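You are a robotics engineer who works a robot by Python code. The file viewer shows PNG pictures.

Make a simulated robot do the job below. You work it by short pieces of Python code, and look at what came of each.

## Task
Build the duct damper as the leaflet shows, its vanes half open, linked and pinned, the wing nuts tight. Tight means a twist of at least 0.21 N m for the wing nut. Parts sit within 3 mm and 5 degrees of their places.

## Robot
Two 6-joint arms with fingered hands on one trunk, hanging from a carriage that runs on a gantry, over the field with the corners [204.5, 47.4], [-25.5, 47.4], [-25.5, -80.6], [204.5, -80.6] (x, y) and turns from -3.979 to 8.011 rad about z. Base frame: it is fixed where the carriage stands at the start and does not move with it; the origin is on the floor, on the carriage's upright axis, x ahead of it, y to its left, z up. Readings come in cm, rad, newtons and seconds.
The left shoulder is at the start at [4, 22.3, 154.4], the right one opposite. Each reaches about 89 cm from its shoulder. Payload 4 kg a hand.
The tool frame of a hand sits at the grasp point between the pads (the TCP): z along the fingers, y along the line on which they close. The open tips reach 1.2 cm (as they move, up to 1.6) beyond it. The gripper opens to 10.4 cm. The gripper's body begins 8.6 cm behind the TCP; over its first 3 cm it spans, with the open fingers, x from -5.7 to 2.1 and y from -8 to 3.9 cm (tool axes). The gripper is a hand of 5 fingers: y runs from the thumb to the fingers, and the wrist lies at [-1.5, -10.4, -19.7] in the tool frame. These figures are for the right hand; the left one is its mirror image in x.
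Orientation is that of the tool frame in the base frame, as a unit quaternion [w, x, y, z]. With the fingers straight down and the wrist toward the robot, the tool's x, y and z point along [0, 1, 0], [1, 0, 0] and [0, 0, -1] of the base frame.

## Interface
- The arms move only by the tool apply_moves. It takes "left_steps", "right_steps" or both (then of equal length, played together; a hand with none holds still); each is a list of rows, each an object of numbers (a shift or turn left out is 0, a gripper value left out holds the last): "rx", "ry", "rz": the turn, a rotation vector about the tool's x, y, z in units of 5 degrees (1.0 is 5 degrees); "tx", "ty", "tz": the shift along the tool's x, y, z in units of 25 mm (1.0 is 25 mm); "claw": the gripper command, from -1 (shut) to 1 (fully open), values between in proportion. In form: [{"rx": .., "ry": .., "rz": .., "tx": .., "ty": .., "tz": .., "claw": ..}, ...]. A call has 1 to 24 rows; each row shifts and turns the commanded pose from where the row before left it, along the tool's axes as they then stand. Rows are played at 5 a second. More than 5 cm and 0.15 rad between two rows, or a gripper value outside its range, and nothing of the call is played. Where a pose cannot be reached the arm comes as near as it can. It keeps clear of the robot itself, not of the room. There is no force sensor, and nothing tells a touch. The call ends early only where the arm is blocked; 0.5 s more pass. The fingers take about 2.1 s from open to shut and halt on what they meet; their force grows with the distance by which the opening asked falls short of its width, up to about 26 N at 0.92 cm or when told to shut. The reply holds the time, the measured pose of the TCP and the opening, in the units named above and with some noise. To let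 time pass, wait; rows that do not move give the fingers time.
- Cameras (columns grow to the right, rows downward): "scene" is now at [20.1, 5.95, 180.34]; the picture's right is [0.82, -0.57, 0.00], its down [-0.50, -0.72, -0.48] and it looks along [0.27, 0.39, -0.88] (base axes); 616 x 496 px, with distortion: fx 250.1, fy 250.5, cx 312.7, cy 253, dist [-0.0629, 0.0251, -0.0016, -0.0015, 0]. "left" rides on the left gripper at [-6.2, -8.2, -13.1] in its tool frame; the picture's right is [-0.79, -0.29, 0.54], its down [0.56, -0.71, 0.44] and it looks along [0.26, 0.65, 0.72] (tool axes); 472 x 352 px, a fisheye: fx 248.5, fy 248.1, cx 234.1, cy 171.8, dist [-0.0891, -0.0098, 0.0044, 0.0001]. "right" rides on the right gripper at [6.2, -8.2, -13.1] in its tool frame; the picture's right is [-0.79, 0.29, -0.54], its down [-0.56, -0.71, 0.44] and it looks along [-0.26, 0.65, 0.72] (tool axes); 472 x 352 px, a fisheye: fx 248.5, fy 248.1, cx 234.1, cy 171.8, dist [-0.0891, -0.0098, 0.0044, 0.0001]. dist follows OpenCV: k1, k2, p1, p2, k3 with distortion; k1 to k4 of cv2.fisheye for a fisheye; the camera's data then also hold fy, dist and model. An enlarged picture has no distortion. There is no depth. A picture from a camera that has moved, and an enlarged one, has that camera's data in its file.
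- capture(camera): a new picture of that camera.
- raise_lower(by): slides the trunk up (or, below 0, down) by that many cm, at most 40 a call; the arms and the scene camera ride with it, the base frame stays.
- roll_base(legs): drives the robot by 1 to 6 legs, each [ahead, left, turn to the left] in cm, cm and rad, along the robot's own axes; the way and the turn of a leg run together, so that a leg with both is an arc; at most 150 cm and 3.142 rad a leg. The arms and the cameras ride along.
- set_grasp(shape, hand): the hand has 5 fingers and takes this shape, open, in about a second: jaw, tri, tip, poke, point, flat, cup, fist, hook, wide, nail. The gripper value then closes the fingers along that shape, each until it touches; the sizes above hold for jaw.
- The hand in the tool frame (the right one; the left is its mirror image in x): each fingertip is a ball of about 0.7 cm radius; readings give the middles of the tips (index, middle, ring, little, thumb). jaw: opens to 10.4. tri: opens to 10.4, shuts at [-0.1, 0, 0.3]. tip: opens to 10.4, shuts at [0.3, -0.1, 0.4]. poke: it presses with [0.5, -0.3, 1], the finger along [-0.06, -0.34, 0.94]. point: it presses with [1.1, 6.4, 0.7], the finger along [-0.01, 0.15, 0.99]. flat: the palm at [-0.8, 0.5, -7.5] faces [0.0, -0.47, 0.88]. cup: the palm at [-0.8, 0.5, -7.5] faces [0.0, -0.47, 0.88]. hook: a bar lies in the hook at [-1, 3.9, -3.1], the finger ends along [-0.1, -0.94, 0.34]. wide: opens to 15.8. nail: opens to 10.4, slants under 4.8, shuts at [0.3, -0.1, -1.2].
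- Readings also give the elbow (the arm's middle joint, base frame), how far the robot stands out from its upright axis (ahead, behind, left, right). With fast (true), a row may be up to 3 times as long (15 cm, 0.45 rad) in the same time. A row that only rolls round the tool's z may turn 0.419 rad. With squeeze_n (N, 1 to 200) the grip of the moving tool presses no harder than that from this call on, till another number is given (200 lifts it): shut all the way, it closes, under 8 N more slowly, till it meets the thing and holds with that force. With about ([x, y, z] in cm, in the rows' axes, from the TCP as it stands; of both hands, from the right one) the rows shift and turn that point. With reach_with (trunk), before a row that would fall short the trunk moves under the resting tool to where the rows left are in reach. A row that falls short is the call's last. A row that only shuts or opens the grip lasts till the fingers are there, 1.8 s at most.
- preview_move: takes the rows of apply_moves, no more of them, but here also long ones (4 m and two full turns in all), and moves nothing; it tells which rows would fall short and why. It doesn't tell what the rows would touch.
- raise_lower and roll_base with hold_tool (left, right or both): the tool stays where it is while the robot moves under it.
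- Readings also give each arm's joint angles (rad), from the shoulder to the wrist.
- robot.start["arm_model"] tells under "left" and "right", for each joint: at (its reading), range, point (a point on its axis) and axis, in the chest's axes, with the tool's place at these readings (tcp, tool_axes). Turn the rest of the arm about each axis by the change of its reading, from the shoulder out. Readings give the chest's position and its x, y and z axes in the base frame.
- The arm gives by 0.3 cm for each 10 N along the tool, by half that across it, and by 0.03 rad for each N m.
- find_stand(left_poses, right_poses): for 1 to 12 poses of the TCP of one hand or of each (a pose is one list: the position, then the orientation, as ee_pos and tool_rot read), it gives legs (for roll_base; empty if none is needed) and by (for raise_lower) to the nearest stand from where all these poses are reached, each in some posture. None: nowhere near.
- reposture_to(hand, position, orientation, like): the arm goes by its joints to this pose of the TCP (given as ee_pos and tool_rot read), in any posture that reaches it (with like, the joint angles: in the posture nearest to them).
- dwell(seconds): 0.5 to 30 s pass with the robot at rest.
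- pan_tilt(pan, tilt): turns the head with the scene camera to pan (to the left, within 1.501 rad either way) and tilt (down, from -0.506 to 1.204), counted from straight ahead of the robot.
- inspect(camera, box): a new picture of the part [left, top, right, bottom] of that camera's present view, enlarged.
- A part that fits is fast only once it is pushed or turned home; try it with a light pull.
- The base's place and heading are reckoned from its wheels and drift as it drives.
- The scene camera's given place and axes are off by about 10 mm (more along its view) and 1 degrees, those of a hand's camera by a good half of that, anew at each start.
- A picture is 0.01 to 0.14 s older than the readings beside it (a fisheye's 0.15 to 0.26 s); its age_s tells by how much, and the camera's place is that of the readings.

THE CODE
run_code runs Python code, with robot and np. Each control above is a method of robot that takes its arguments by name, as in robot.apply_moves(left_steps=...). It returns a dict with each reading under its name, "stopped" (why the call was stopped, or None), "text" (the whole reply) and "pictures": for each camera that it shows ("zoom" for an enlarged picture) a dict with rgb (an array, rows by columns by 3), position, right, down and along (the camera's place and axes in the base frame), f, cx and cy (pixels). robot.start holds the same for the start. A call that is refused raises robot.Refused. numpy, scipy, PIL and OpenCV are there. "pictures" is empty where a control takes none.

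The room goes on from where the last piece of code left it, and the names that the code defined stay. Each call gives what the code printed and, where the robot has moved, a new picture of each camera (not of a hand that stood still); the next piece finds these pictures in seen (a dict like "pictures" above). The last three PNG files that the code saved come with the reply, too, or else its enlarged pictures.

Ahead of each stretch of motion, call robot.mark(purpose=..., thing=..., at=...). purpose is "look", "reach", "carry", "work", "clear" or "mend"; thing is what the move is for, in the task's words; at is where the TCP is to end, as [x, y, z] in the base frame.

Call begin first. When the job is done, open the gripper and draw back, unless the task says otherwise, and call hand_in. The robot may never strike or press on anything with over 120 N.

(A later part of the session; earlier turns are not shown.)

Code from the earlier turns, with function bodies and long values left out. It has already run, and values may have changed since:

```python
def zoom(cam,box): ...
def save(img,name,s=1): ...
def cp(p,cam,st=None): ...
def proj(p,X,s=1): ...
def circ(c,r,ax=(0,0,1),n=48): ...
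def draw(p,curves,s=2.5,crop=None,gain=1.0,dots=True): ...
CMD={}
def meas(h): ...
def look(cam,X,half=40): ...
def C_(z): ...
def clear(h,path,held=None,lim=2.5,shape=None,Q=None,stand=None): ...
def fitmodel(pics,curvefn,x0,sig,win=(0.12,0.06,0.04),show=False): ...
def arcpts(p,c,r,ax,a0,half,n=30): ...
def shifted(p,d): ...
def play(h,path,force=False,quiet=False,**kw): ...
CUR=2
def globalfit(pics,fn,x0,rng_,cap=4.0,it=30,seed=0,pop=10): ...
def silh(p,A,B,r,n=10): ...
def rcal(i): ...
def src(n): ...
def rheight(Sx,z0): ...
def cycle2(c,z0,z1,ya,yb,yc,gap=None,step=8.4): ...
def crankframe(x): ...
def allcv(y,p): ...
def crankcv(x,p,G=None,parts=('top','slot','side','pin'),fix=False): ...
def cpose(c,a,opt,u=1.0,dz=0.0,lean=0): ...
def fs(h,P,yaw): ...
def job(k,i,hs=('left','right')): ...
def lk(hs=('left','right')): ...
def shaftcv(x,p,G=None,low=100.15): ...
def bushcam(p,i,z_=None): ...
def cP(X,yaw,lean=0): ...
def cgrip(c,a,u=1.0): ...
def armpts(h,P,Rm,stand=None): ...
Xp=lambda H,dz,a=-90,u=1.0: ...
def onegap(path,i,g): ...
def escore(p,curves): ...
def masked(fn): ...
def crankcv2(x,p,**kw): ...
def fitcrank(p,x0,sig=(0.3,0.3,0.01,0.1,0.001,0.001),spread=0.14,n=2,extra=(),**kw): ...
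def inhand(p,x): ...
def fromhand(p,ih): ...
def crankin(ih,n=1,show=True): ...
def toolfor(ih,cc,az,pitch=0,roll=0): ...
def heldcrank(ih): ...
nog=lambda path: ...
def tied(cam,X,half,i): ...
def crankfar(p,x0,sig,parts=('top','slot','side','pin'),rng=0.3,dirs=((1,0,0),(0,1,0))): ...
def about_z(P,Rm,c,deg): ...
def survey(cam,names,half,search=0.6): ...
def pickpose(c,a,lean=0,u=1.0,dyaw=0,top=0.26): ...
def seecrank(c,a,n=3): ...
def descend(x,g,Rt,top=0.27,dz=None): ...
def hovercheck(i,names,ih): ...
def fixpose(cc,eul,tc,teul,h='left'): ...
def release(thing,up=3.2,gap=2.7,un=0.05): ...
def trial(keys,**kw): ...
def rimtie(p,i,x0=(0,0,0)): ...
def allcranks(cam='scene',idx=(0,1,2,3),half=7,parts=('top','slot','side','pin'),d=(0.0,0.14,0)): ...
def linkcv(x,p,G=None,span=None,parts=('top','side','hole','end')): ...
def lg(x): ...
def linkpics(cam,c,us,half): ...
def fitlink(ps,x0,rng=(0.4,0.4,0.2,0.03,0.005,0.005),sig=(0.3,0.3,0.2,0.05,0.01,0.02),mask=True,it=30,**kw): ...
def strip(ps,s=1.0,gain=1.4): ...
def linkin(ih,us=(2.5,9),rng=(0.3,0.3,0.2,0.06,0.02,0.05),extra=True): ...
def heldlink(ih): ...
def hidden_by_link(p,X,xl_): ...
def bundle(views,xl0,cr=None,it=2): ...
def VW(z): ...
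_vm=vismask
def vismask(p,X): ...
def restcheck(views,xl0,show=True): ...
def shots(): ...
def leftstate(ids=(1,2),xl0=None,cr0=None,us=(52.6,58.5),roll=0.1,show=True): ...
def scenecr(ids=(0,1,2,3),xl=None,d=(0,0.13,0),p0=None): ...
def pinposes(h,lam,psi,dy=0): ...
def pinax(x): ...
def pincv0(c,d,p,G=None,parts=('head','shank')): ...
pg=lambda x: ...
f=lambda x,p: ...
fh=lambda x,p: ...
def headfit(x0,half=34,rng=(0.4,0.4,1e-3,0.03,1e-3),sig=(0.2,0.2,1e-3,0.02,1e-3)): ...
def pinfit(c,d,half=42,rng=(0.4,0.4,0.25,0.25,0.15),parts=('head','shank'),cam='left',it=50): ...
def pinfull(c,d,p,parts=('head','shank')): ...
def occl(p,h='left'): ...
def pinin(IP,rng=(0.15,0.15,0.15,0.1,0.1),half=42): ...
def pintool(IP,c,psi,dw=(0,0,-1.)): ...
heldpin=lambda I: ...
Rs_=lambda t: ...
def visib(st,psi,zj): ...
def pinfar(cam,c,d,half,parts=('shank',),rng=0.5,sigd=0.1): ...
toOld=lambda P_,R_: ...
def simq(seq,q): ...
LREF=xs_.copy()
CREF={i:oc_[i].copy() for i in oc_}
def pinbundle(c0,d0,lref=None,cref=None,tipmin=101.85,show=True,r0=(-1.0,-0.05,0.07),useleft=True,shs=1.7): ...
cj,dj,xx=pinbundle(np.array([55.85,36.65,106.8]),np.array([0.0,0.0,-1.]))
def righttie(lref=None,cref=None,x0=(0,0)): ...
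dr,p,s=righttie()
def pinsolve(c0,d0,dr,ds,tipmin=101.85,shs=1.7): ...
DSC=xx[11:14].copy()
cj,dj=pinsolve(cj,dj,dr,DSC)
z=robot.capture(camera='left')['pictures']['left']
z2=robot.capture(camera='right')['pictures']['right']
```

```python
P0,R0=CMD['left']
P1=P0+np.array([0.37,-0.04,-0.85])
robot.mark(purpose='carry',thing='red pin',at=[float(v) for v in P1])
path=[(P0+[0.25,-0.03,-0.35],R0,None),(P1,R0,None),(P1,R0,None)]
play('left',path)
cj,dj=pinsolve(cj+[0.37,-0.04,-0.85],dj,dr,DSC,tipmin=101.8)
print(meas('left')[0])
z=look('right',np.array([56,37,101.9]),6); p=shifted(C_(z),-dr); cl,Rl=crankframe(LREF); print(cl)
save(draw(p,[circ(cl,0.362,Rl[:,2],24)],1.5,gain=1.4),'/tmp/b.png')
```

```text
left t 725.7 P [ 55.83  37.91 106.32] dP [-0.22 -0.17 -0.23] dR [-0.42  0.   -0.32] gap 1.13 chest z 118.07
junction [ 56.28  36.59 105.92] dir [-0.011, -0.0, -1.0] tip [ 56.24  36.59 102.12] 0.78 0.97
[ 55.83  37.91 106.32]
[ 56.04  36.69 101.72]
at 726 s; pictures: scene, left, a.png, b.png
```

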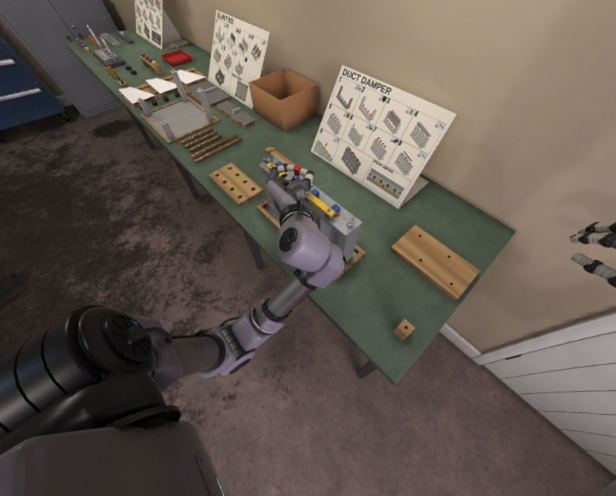

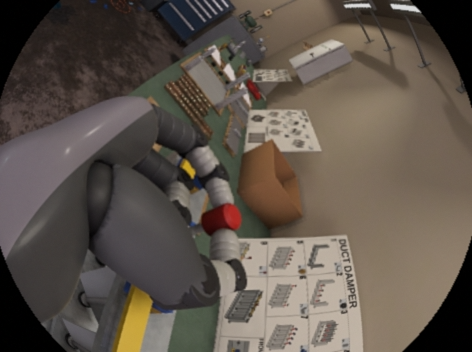

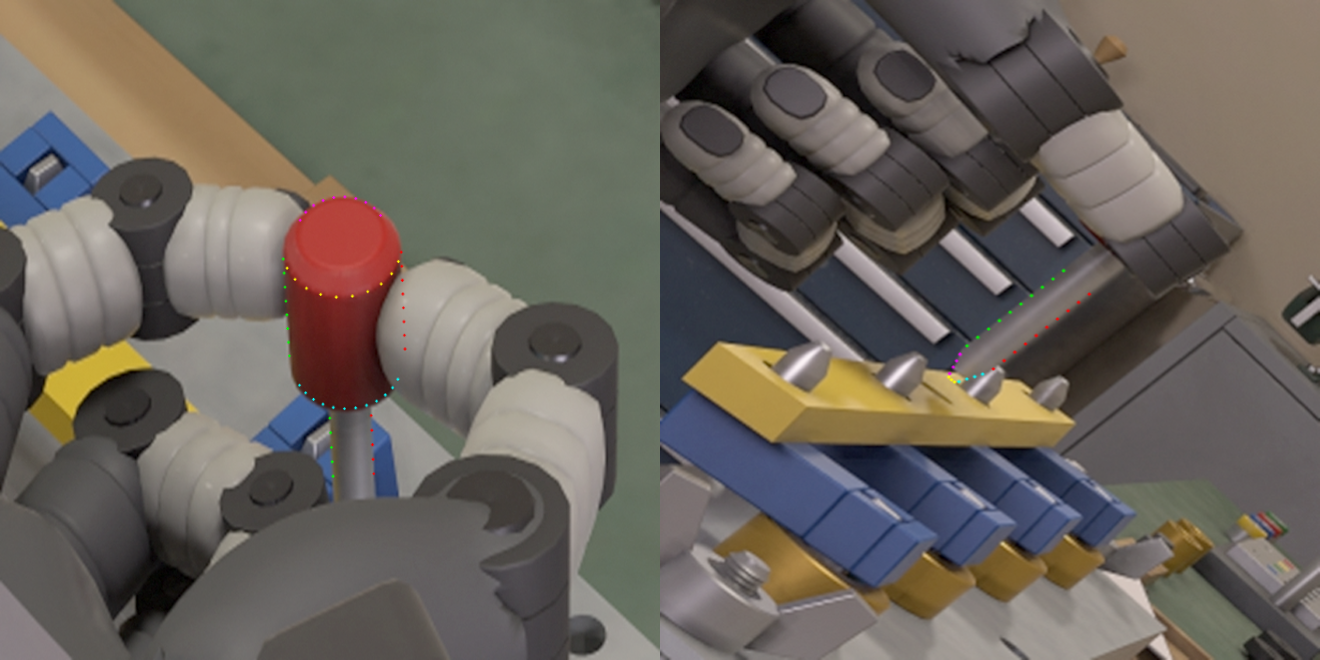

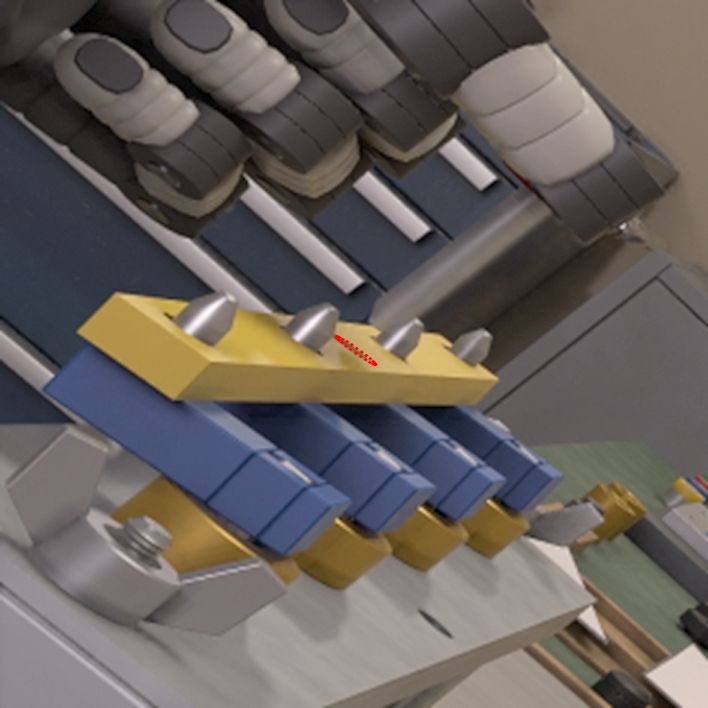

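```python
zs=[look('right',np.array([56,36.8,102.3]),5) for i in range(6)]
im=np.mean([z['rgb'].astype(float) for z in zs],0)
print(im.shape, zs[0]['f'])
z=dict(zs[0]); z['rgb']=np.clip((im/255)**0.7*255,0,255).astype(np.uint8)
p=shifted(C_(z),-dr)
def axisdraw(c,d): return [np.array([c+d*t for t in np.linspace(0.3,4.4,30)])]
a=draw(p,[circ(cl,0.362,Rl[:,2],24)]+axisdraw(np.array([56.04,36.69,105.8]),np.array([0,0,-1.])),2,gain=1.0)
save(a,'/tmp/a.png'); save(z['rgb'],'/tmp/b.png',2)
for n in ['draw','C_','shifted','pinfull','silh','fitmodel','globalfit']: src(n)
```

```text
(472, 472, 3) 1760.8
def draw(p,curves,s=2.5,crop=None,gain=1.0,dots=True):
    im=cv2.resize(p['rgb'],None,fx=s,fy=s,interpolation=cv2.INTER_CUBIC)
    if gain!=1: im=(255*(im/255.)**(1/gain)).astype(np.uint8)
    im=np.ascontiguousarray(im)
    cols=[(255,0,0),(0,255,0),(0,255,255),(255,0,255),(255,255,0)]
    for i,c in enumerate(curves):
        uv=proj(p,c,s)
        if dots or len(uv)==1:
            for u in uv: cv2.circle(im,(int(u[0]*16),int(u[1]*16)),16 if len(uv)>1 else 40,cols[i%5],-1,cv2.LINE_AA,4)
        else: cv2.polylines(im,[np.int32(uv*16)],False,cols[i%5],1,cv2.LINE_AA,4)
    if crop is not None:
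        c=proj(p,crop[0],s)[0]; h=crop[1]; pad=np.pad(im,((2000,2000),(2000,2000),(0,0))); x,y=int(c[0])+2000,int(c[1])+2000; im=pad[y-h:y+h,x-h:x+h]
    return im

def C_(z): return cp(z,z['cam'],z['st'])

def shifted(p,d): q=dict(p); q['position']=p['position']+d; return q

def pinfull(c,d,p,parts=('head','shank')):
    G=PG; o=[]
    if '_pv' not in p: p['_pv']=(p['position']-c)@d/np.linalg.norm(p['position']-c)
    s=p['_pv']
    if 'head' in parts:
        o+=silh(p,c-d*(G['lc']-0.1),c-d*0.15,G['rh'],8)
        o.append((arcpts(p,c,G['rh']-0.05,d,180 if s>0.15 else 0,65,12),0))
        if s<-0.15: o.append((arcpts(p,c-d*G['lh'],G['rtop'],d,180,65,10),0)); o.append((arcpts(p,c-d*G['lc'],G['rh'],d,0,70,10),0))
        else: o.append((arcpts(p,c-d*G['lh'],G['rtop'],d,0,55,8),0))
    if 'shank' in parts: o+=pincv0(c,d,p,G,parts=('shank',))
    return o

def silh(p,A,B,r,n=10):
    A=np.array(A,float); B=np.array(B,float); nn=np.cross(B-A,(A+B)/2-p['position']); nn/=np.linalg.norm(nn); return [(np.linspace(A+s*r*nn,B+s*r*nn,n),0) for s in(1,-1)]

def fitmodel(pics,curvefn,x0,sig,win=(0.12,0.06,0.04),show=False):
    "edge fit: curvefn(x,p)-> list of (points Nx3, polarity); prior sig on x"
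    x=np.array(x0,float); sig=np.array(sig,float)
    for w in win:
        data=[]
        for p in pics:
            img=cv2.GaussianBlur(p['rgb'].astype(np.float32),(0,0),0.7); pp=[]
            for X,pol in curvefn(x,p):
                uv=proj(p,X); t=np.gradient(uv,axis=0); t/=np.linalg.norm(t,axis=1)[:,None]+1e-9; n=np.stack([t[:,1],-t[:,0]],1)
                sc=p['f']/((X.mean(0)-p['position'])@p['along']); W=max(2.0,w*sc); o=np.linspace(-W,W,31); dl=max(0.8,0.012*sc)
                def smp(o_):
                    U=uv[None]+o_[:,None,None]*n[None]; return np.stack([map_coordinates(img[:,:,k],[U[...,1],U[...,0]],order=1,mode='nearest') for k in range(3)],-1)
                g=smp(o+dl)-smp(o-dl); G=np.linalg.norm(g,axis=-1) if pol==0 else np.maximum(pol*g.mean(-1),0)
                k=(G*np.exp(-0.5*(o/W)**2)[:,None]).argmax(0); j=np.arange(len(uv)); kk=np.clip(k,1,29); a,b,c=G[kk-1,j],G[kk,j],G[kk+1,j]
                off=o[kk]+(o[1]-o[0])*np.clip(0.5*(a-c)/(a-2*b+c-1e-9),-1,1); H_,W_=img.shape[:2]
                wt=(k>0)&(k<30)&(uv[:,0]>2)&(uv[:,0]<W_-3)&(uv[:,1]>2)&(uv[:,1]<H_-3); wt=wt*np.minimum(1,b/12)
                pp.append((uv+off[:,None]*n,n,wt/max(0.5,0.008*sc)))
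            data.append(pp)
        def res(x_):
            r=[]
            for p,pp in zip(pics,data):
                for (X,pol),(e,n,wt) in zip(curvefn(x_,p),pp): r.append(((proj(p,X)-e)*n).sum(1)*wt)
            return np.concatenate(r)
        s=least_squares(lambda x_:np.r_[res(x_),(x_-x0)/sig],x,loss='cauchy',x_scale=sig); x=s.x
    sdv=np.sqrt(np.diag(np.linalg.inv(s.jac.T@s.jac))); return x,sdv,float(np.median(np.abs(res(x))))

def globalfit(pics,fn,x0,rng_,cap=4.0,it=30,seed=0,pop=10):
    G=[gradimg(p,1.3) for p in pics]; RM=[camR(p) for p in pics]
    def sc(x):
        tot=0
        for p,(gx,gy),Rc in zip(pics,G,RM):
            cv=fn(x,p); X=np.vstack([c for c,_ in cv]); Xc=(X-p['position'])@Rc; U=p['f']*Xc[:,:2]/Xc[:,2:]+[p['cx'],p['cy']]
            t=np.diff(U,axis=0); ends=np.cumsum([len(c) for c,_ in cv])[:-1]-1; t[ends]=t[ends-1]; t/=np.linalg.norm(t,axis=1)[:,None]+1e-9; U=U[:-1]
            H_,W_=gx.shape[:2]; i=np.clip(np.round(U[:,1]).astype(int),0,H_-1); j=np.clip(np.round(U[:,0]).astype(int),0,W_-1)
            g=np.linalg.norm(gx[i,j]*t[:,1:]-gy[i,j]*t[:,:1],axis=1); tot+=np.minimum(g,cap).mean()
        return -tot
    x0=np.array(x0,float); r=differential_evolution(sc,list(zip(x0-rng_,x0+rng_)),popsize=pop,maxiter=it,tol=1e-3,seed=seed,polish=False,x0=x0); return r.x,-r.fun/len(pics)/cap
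at 726 s; pictures: a.png, b.png
```

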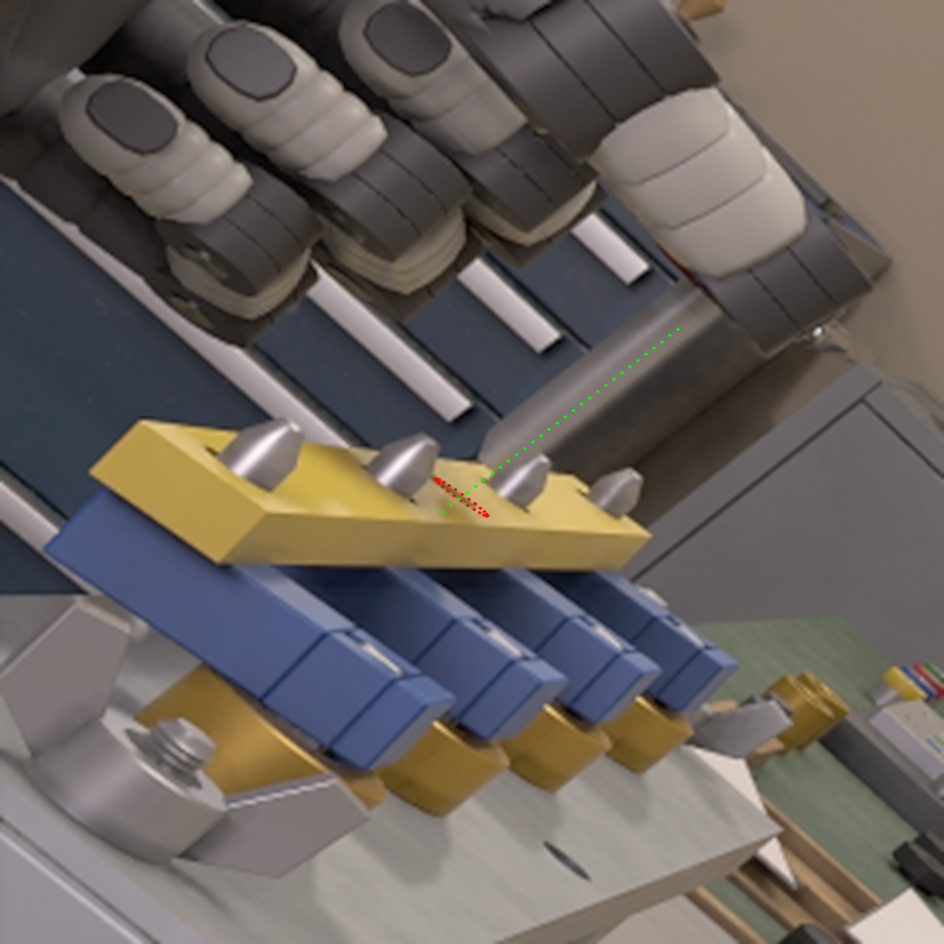

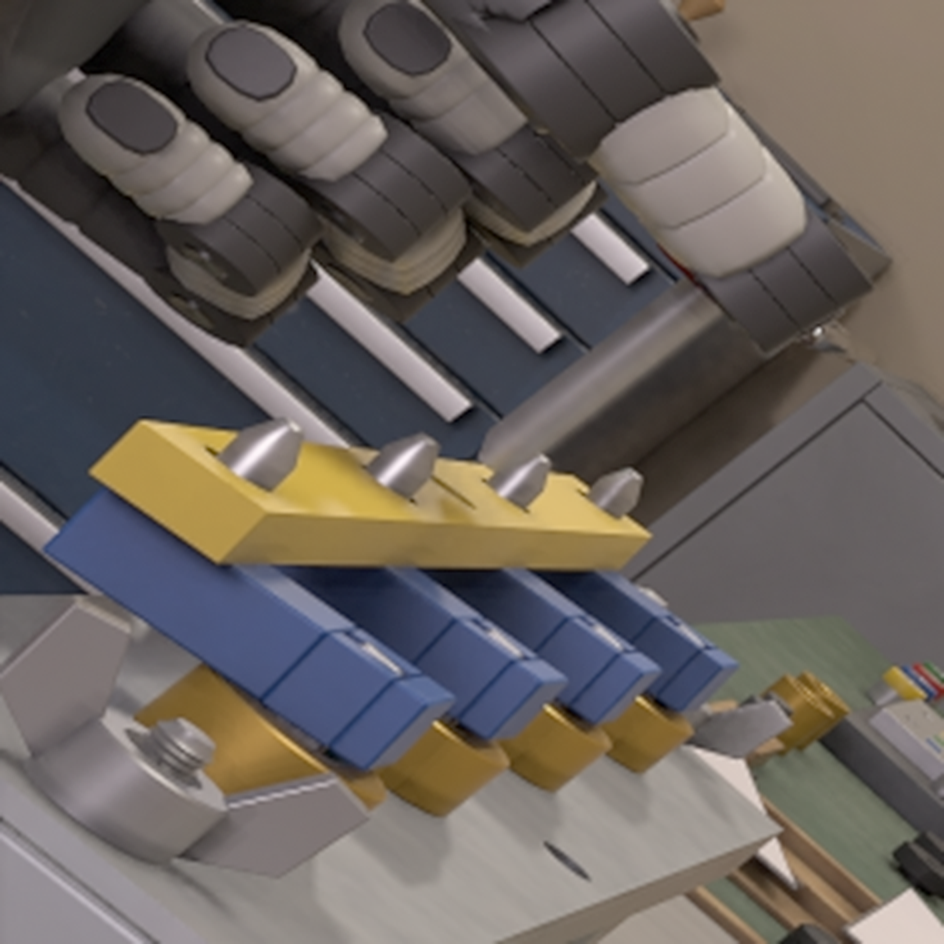

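```python
for i in range(3):
    d_,p_,s_=righttie(x0=dr[1:]); print(d_,round(s_,2))
    c_,dd_=pinsolve(cj,dj,d_,DSC,tipmin=101.9)
save(draw(p_,p_['cv'],2,gain=1.2),'/tmp/b.png')
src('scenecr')
z=look('scene',np.array([56,37,102.5]),22); p=shifted(C_(z),-DSC)
cv=[]
for i in range(4):
    cc,Rc=crankframe(CREF[i]); b=cc+Rc@[2.095,0,0]; ax=Rc[:,2]
    cv+=[c for c,_ in silh(p,b+ax*0.85,b+ax*1.08,0.293,4)]+[circ(b+ax*1.61,0.12,ax,8)]
cv+=[np.array([cl+Rl@[u,v,w] for u in np.linspace(-11.8,11.8,90)]) for v,w in((0.7,0),(-0.7,0),(-0.7,-0.8))]
save(draw(p,cv,2),'/tmp/c.png')
```

```text
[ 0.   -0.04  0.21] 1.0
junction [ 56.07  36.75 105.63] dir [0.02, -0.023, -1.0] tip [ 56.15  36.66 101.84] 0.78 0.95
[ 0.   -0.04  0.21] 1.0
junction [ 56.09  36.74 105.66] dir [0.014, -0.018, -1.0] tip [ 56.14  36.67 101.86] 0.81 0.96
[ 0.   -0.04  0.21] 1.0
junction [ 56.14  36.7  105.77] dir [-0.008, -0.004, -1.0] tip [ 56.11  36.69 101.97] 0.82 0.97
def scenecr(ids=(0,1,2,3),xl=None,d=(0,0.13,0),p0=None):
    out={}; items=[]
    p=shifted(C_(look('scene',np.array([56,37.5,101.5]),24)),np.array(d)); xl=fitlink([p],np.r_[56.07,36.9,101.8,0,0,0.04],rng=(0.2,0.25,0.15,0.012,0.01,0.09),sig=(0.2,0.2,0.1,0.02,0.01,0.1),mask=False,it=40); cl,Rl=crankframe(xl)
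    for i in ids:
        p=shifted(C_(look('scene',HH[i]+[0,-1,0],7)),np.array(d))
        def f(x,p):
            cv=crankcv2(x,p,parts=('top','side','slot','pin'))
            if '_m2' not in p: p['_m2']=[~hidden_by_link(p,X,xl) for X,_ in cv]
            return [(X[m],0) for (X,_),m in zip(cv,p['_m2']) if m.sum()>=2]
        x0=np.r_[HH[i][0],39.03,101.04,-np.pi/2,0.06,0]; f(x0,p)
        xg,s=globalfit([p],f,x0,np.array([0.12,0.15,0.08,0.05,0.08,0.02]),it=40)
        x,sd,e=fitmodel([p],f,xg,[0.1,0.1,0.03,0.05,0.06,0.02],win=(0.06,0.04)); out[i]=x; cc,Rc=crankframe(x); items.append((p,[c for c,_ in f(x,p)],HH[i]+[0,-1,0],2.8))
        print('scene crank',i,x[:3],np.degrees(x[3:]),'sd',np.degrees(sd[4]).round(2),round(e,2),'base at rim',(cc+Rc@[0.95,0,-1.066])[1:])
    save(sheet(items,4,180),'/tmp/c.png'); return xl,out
at 726 s; pictures: a.png, b.png, c.png
```

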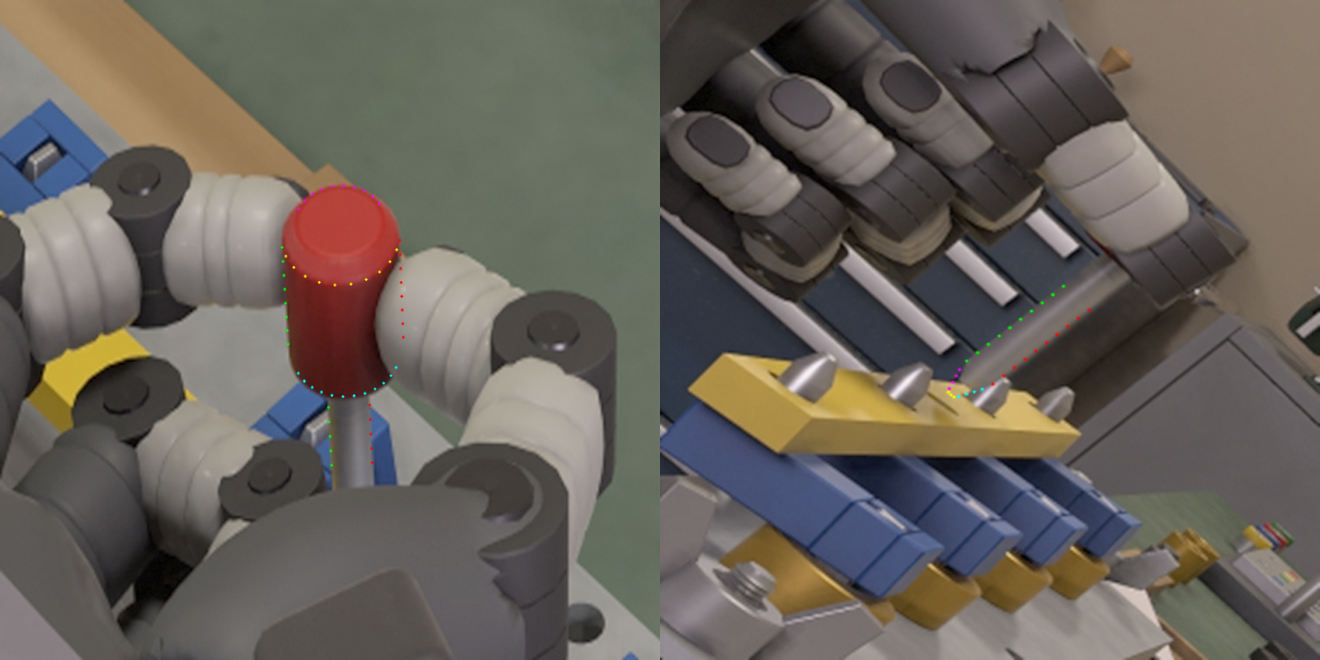

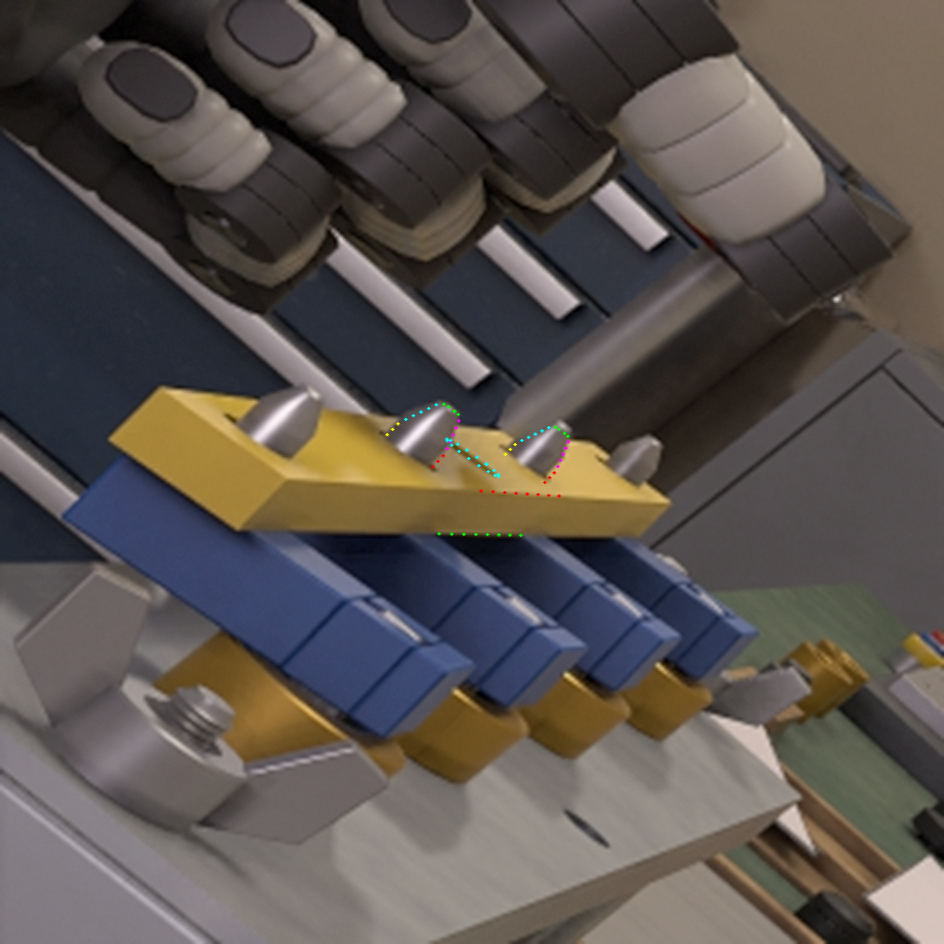

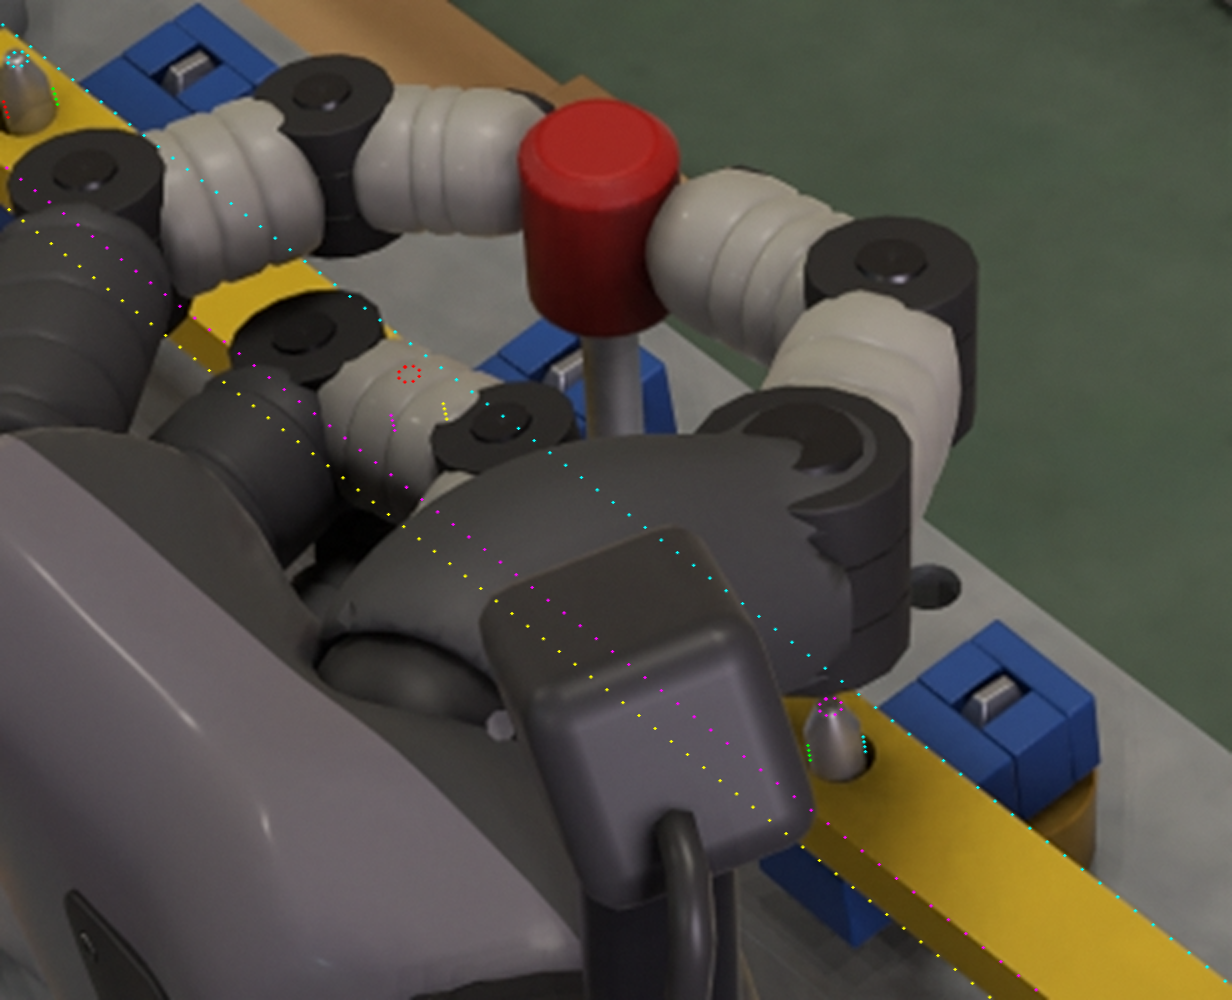

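```python
dr=d_; cj,dj=np.array([56.11,36.72,105.72]),np.array([0.005,-0.012,-1.0])
P0,R0=CMD['left']
P1=P0+np.array([-0.04,0.02,-1.1])
robot.mark(purpose='carry',thing='red pin',at=[float(v) for v in P0+[-0.05,0.3,-3.6]])
path=[(P0+[-0.04,0.01,-0.35],R0,None),(P0+[-0.04,0.02,-0.72],R0,None),(P1,R0,None)]
play('left',path)
cj,dj=pinsolve(cj+[0,0,-1.1],dj,dr,DSC,tipmin=102.6)
print(meas('left')[0])
```

```text
left t 726.6 P [ 55.67  37.8  105.36] dP [-0.34 -0.3  -0.09] dR [-0.46  0.23 -0.32] gap 1.13 chest z 118.07
junction [ 56.11  36.61 104.8 ] dir [-0.004, 0.004, -1.0] tip [ 56.09  36.63 101.  ] 0.79 0.98
[ 55.67  37.8  105.36]
at 727 s; pictures: scene, left, a.png
```

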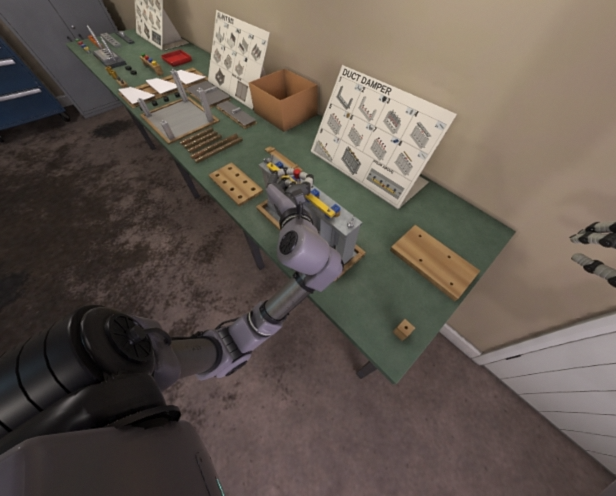

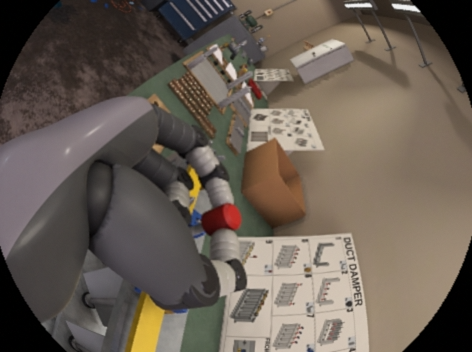

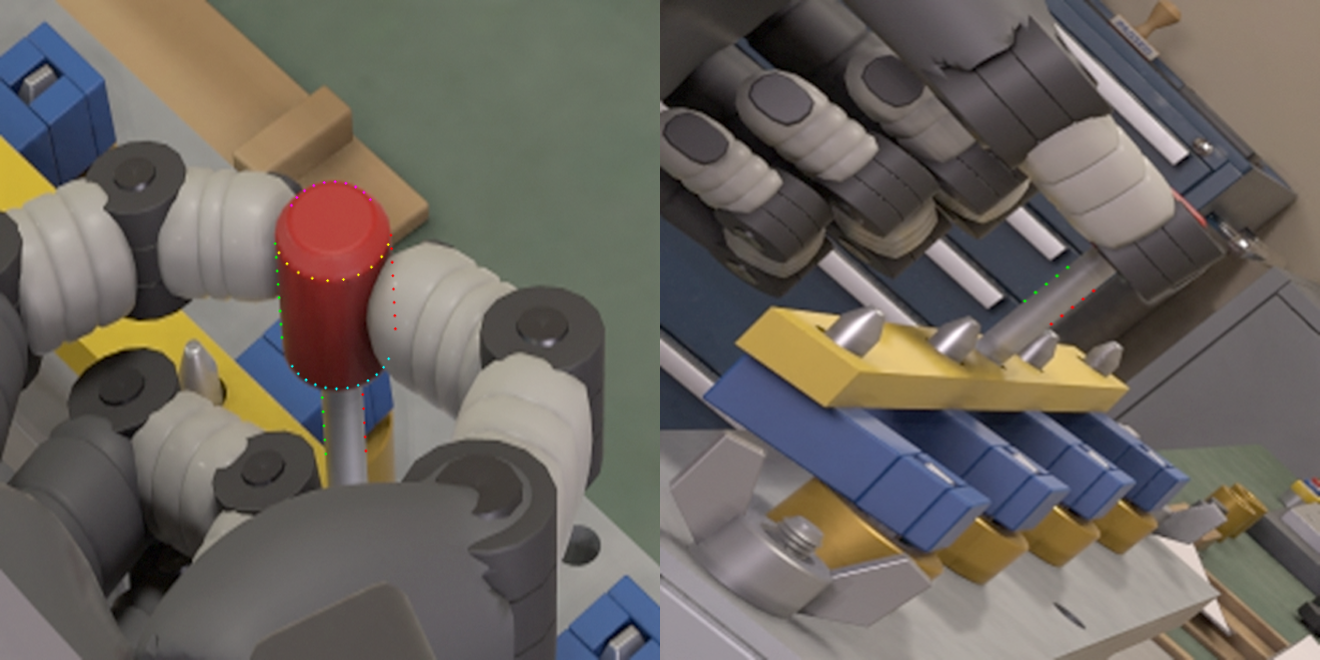

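```python
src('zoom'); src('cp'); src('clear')
p0=robot.capture(camera='right')['pictures']['right']; u,v=proj(cp(p0,'right'),np.array([56,37,101.5]))[0]
BOXR=[u-20,v-20,u+20,v+20]; print(BOXR)
def rightfix(n=4):
    zs=[zoom('right',BOXR) for i in range(n)]; z=dict(zs[0]); z['rgb']=np.mean([q['rgb'].astype(float) for q in zs],0).astype(np.uint8); z['cam']='right'; z['st']=CUR; z['tcp']=meas('right'); return z
ZR0=rightfix(); save(ZR0['rgb'],'/tmp/a.png',2); print(ZR0['f'])
P0,R0=CMD['left']
path=[(P0+[0,0.35*min(1,t/1.5),-t],R0,1.1) for t in np.arange(0.5,3.2,0.5)]
try: print(clear('left',path,shape='tip'))
except Exception as e: print(e)
```

```text
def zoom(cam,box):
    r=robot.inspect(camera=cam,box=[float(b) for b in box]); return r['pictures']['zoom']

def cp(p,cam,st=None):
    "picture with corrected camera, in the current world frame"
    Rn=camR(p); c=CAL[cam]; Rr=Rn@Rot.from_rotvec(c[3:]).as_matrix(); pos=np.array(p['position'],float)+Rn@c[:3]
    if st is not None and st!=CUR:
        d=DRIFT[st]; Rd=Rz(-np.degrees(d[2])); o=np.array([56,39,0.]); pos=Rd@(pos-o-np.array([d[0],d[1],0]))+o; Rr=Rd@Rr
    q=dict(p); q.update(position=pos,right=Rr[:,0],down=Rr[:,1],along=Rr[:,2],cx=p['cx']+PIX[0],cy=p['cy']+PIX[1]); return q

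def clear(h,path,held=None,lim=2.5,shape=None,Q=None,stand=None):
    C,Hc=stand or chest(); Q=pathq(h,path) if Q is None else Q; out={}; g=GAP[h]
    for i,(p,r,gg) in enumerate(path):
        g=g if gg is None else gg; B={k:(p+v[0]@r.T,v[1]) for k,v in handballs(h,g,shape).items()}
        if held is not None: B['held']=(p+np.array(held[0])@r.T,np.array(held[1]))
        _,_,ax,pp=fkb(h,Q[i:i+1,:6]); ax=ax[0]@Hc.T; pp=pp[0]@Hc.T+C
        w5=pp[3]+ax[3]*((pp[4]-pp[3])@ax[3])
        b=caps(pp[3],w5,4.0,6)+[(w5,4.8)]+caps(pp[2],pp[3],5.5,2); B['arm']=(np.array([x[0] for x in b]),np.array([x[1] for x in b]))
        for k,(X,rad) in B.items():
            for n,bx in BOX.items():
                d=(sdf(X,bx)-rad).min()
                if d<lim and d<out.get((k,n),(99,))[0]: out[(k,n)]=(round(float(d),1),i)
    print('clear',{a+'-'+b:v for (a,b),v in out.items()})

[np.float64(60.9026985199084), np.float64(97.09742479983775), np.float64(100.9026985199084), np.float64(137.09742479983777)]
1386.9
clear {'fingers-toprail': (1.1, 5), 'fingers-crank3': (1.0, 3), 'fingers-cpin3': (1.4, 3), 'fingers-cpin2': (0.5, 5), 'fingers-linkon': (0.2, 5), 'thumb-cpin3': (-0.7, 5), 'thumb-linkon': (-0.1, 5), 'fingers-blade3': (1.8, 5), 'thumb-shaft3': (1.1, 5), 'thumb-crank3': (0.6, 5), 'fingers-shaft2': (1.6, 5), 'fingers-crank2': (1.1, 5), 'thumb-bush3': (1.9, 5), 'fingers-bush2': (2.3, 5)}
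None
at 727 s; pictures: a.png
```

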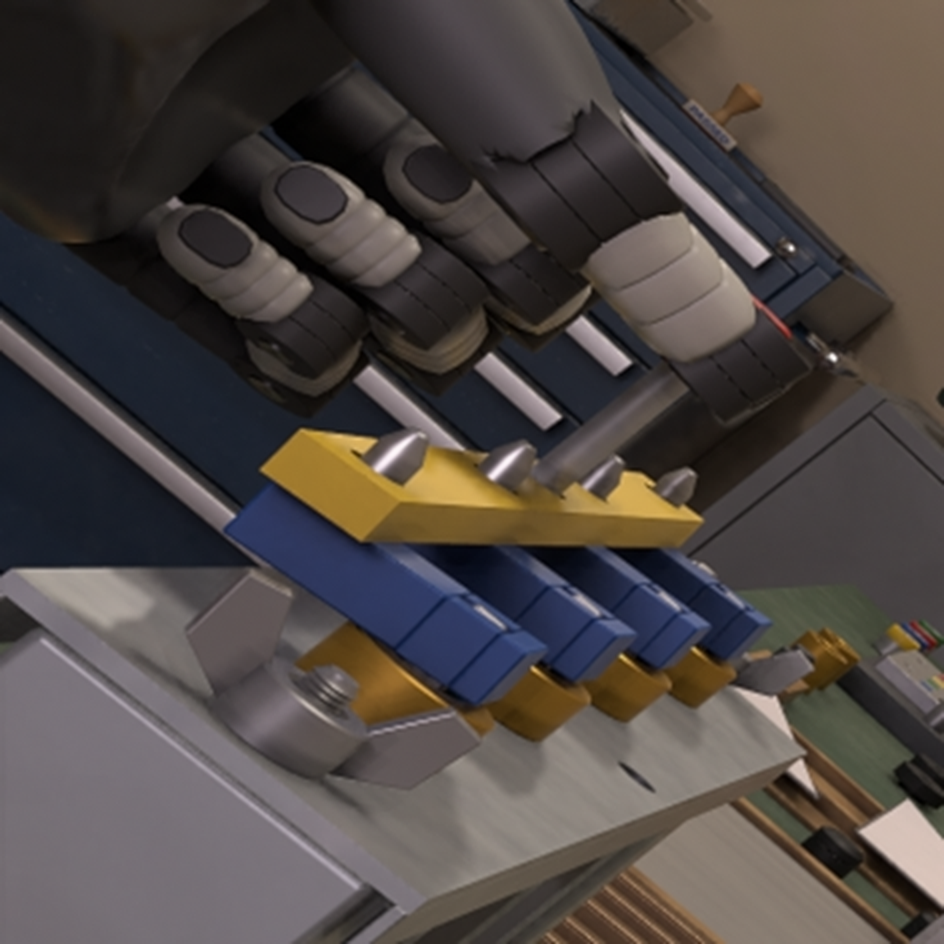

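```python
def linkside(p,x0=(0,0),lref=None,cref=None):
    lref=LREF if lref is None else lref; cref=cref or CREF; cl,Rl=crankframe(lref)
    def f(x,p):
        dl=np.r_[0,x]; o=[]; us=np.linspace(-2.5,2.5,8)
        o+=[(np.array([cl+Rl@[u,0.7,w] for u in us])+dl,0) for w in (0,-0.8)]
        for i in (1,2):
            cc,Rc=crankframe(cref[i]); b=cc+Rc@[2.095,0,0]+dl; ax=Rc[:,2]; A=silh(p,b+ax*1.08,b+ax*1.09,0.293,2); B=silh(p,b+ax*1.6,b+ax*1.61,0.13,2)
            for (a_,_),(b_,_) in zip(A,B): o.append((np.linspace(a_[0]+0.15*(b_[0]-a_[0]),b_[0]-0.1*(b_[0]-a_[0]),5),0))
            o+=silh(p,b+ax*0.85,b+ax*1.05,0.293,3); o.append((arcpts(p,b+ax*1.61,0.1,ax,180,70,4),0))
        return o
    xg,s=globalfit([p],f,np.array(x0,float),np.array([0.45,0.45]),it=30); x,sd,e=fitmodel([p],f,xg,[0.2,0.2],win=(0.08,0.05)); p['cv']=[c for c,_ in f(x,p)]
    return np.r_[0,x],s
PR0=C_(ZR0); d0_,s_=linkside(PR0,dr[1:]); print(d0_,s_); PR0=shifted(PR0,-d0_)
def rightnow():
    p={k:v for k,v in PR0.items() if not k.startswith('_')}; p['rgb']=rightfix()['rgb']; return p
def pinsolve2(c0,d0,tipmin=102.6,shs=1.2):
    ps=[shifted(C_(look('scene',c0-0.2*d0,9)),-DSC),rightnow()]
    e1=np.cross(d0,[0,1,0]); e1/=np.linalg.norm(e1); e2=np.cross(d0,e1); D=lambda x:(d0+x[3]*e1+x[4]*e2)/np.linalg.norm(d0+x[3]*e1+x[4]*e2)
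    def f(x,p):
        if p['cam']=='right':
            if '_t' not in p: p['_t']=(0.3,max(0.6,x[2]-102.2))
            return silh(p,x[:3]+D(x)*p['_t'][0],x[:3]+D(x)*p['_t'][1],0.29,10)
        cv=pinfull(x[:3],D(x),p,('head','shank'))
        if '_m3' not in p: p['_m3']=[((X[:,2]>101.9)&((X-x[:3])@D(x)<shs)) for X,_ in cv]
        return [(X[m],0) for (X,_),m in zip(cv,p['_m3']) if m.sum()>=2]
    x=np.r_[c0,0,0]; [f(x,p) for p in ps]; y,s=globalfit(ps,f,x,np.array([0.4,0.4,0.3,0.1,0.1]),it=80); x,sd,e=fitmodel(ps,f,y,[0.3,0.3,0.3,0.05,0.05],win=(0.08,0.05,0.04)); d=D(x)
    dl,s2=linkside(ps[1],(0.15,0)); lcv=ps[1]['cv']
    for p in ps: p['cv']=[c for c,_ in f(x,p)]
    ps[1]['cv']+=lcv
    print('junction',x[:3],'dir',d.round(3).tolist(),'tip',x[:3]+3.8*d,round(e,2),round(s,2),'link moved',dl,round(s2,2)); save(strip(ps,1.7),'/tmp/a.png'); return x[:3],d
cj,dj=pinsolve2(cj,dj)
P0,R0=CMD['left']
path=[(P0+[0,0.05,-0.4],R0,None),(P0+[0,0.17,-0.85],R0,None),(P0+[0,0.33,-1.25],R0,None),(P0+[0,0.45,-1.55],R0,None),(P0+[0,0.45,-1.55],R0,None)]
play('left',path)
cj,dj=pinsolve2(cj+[0,0.4,-1.55],dj)
print(meas('left')[0])
```

```text
[ 0.   -0.01  0.23] 1.0
junction [ 55.9   36.77 104.53] dir [0.019, -0.008, -1.0] tip [ 55.97  36.74 100.74] 0.75 0.98 link moved [ 0. -0. -0.] 1.0
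left t 728.0 P [ 55.76  38.2  103.7 ] dP [-0.25 -0.35 -0.2 ] dR [-0.42  0.   -0.32] gap 1.17 chest z 118.07
junction [ 55.94  37.07 103.14] dir [0.021, -0.091, -0.996] tip [56.02 36.73 99.36] 0.64 0.99 link moved [ 0.   -0.02 -0.06] 0.96
[ 55.76  38.2  103.7 ]
at 728 s; pictures: scene, left, a.png
```

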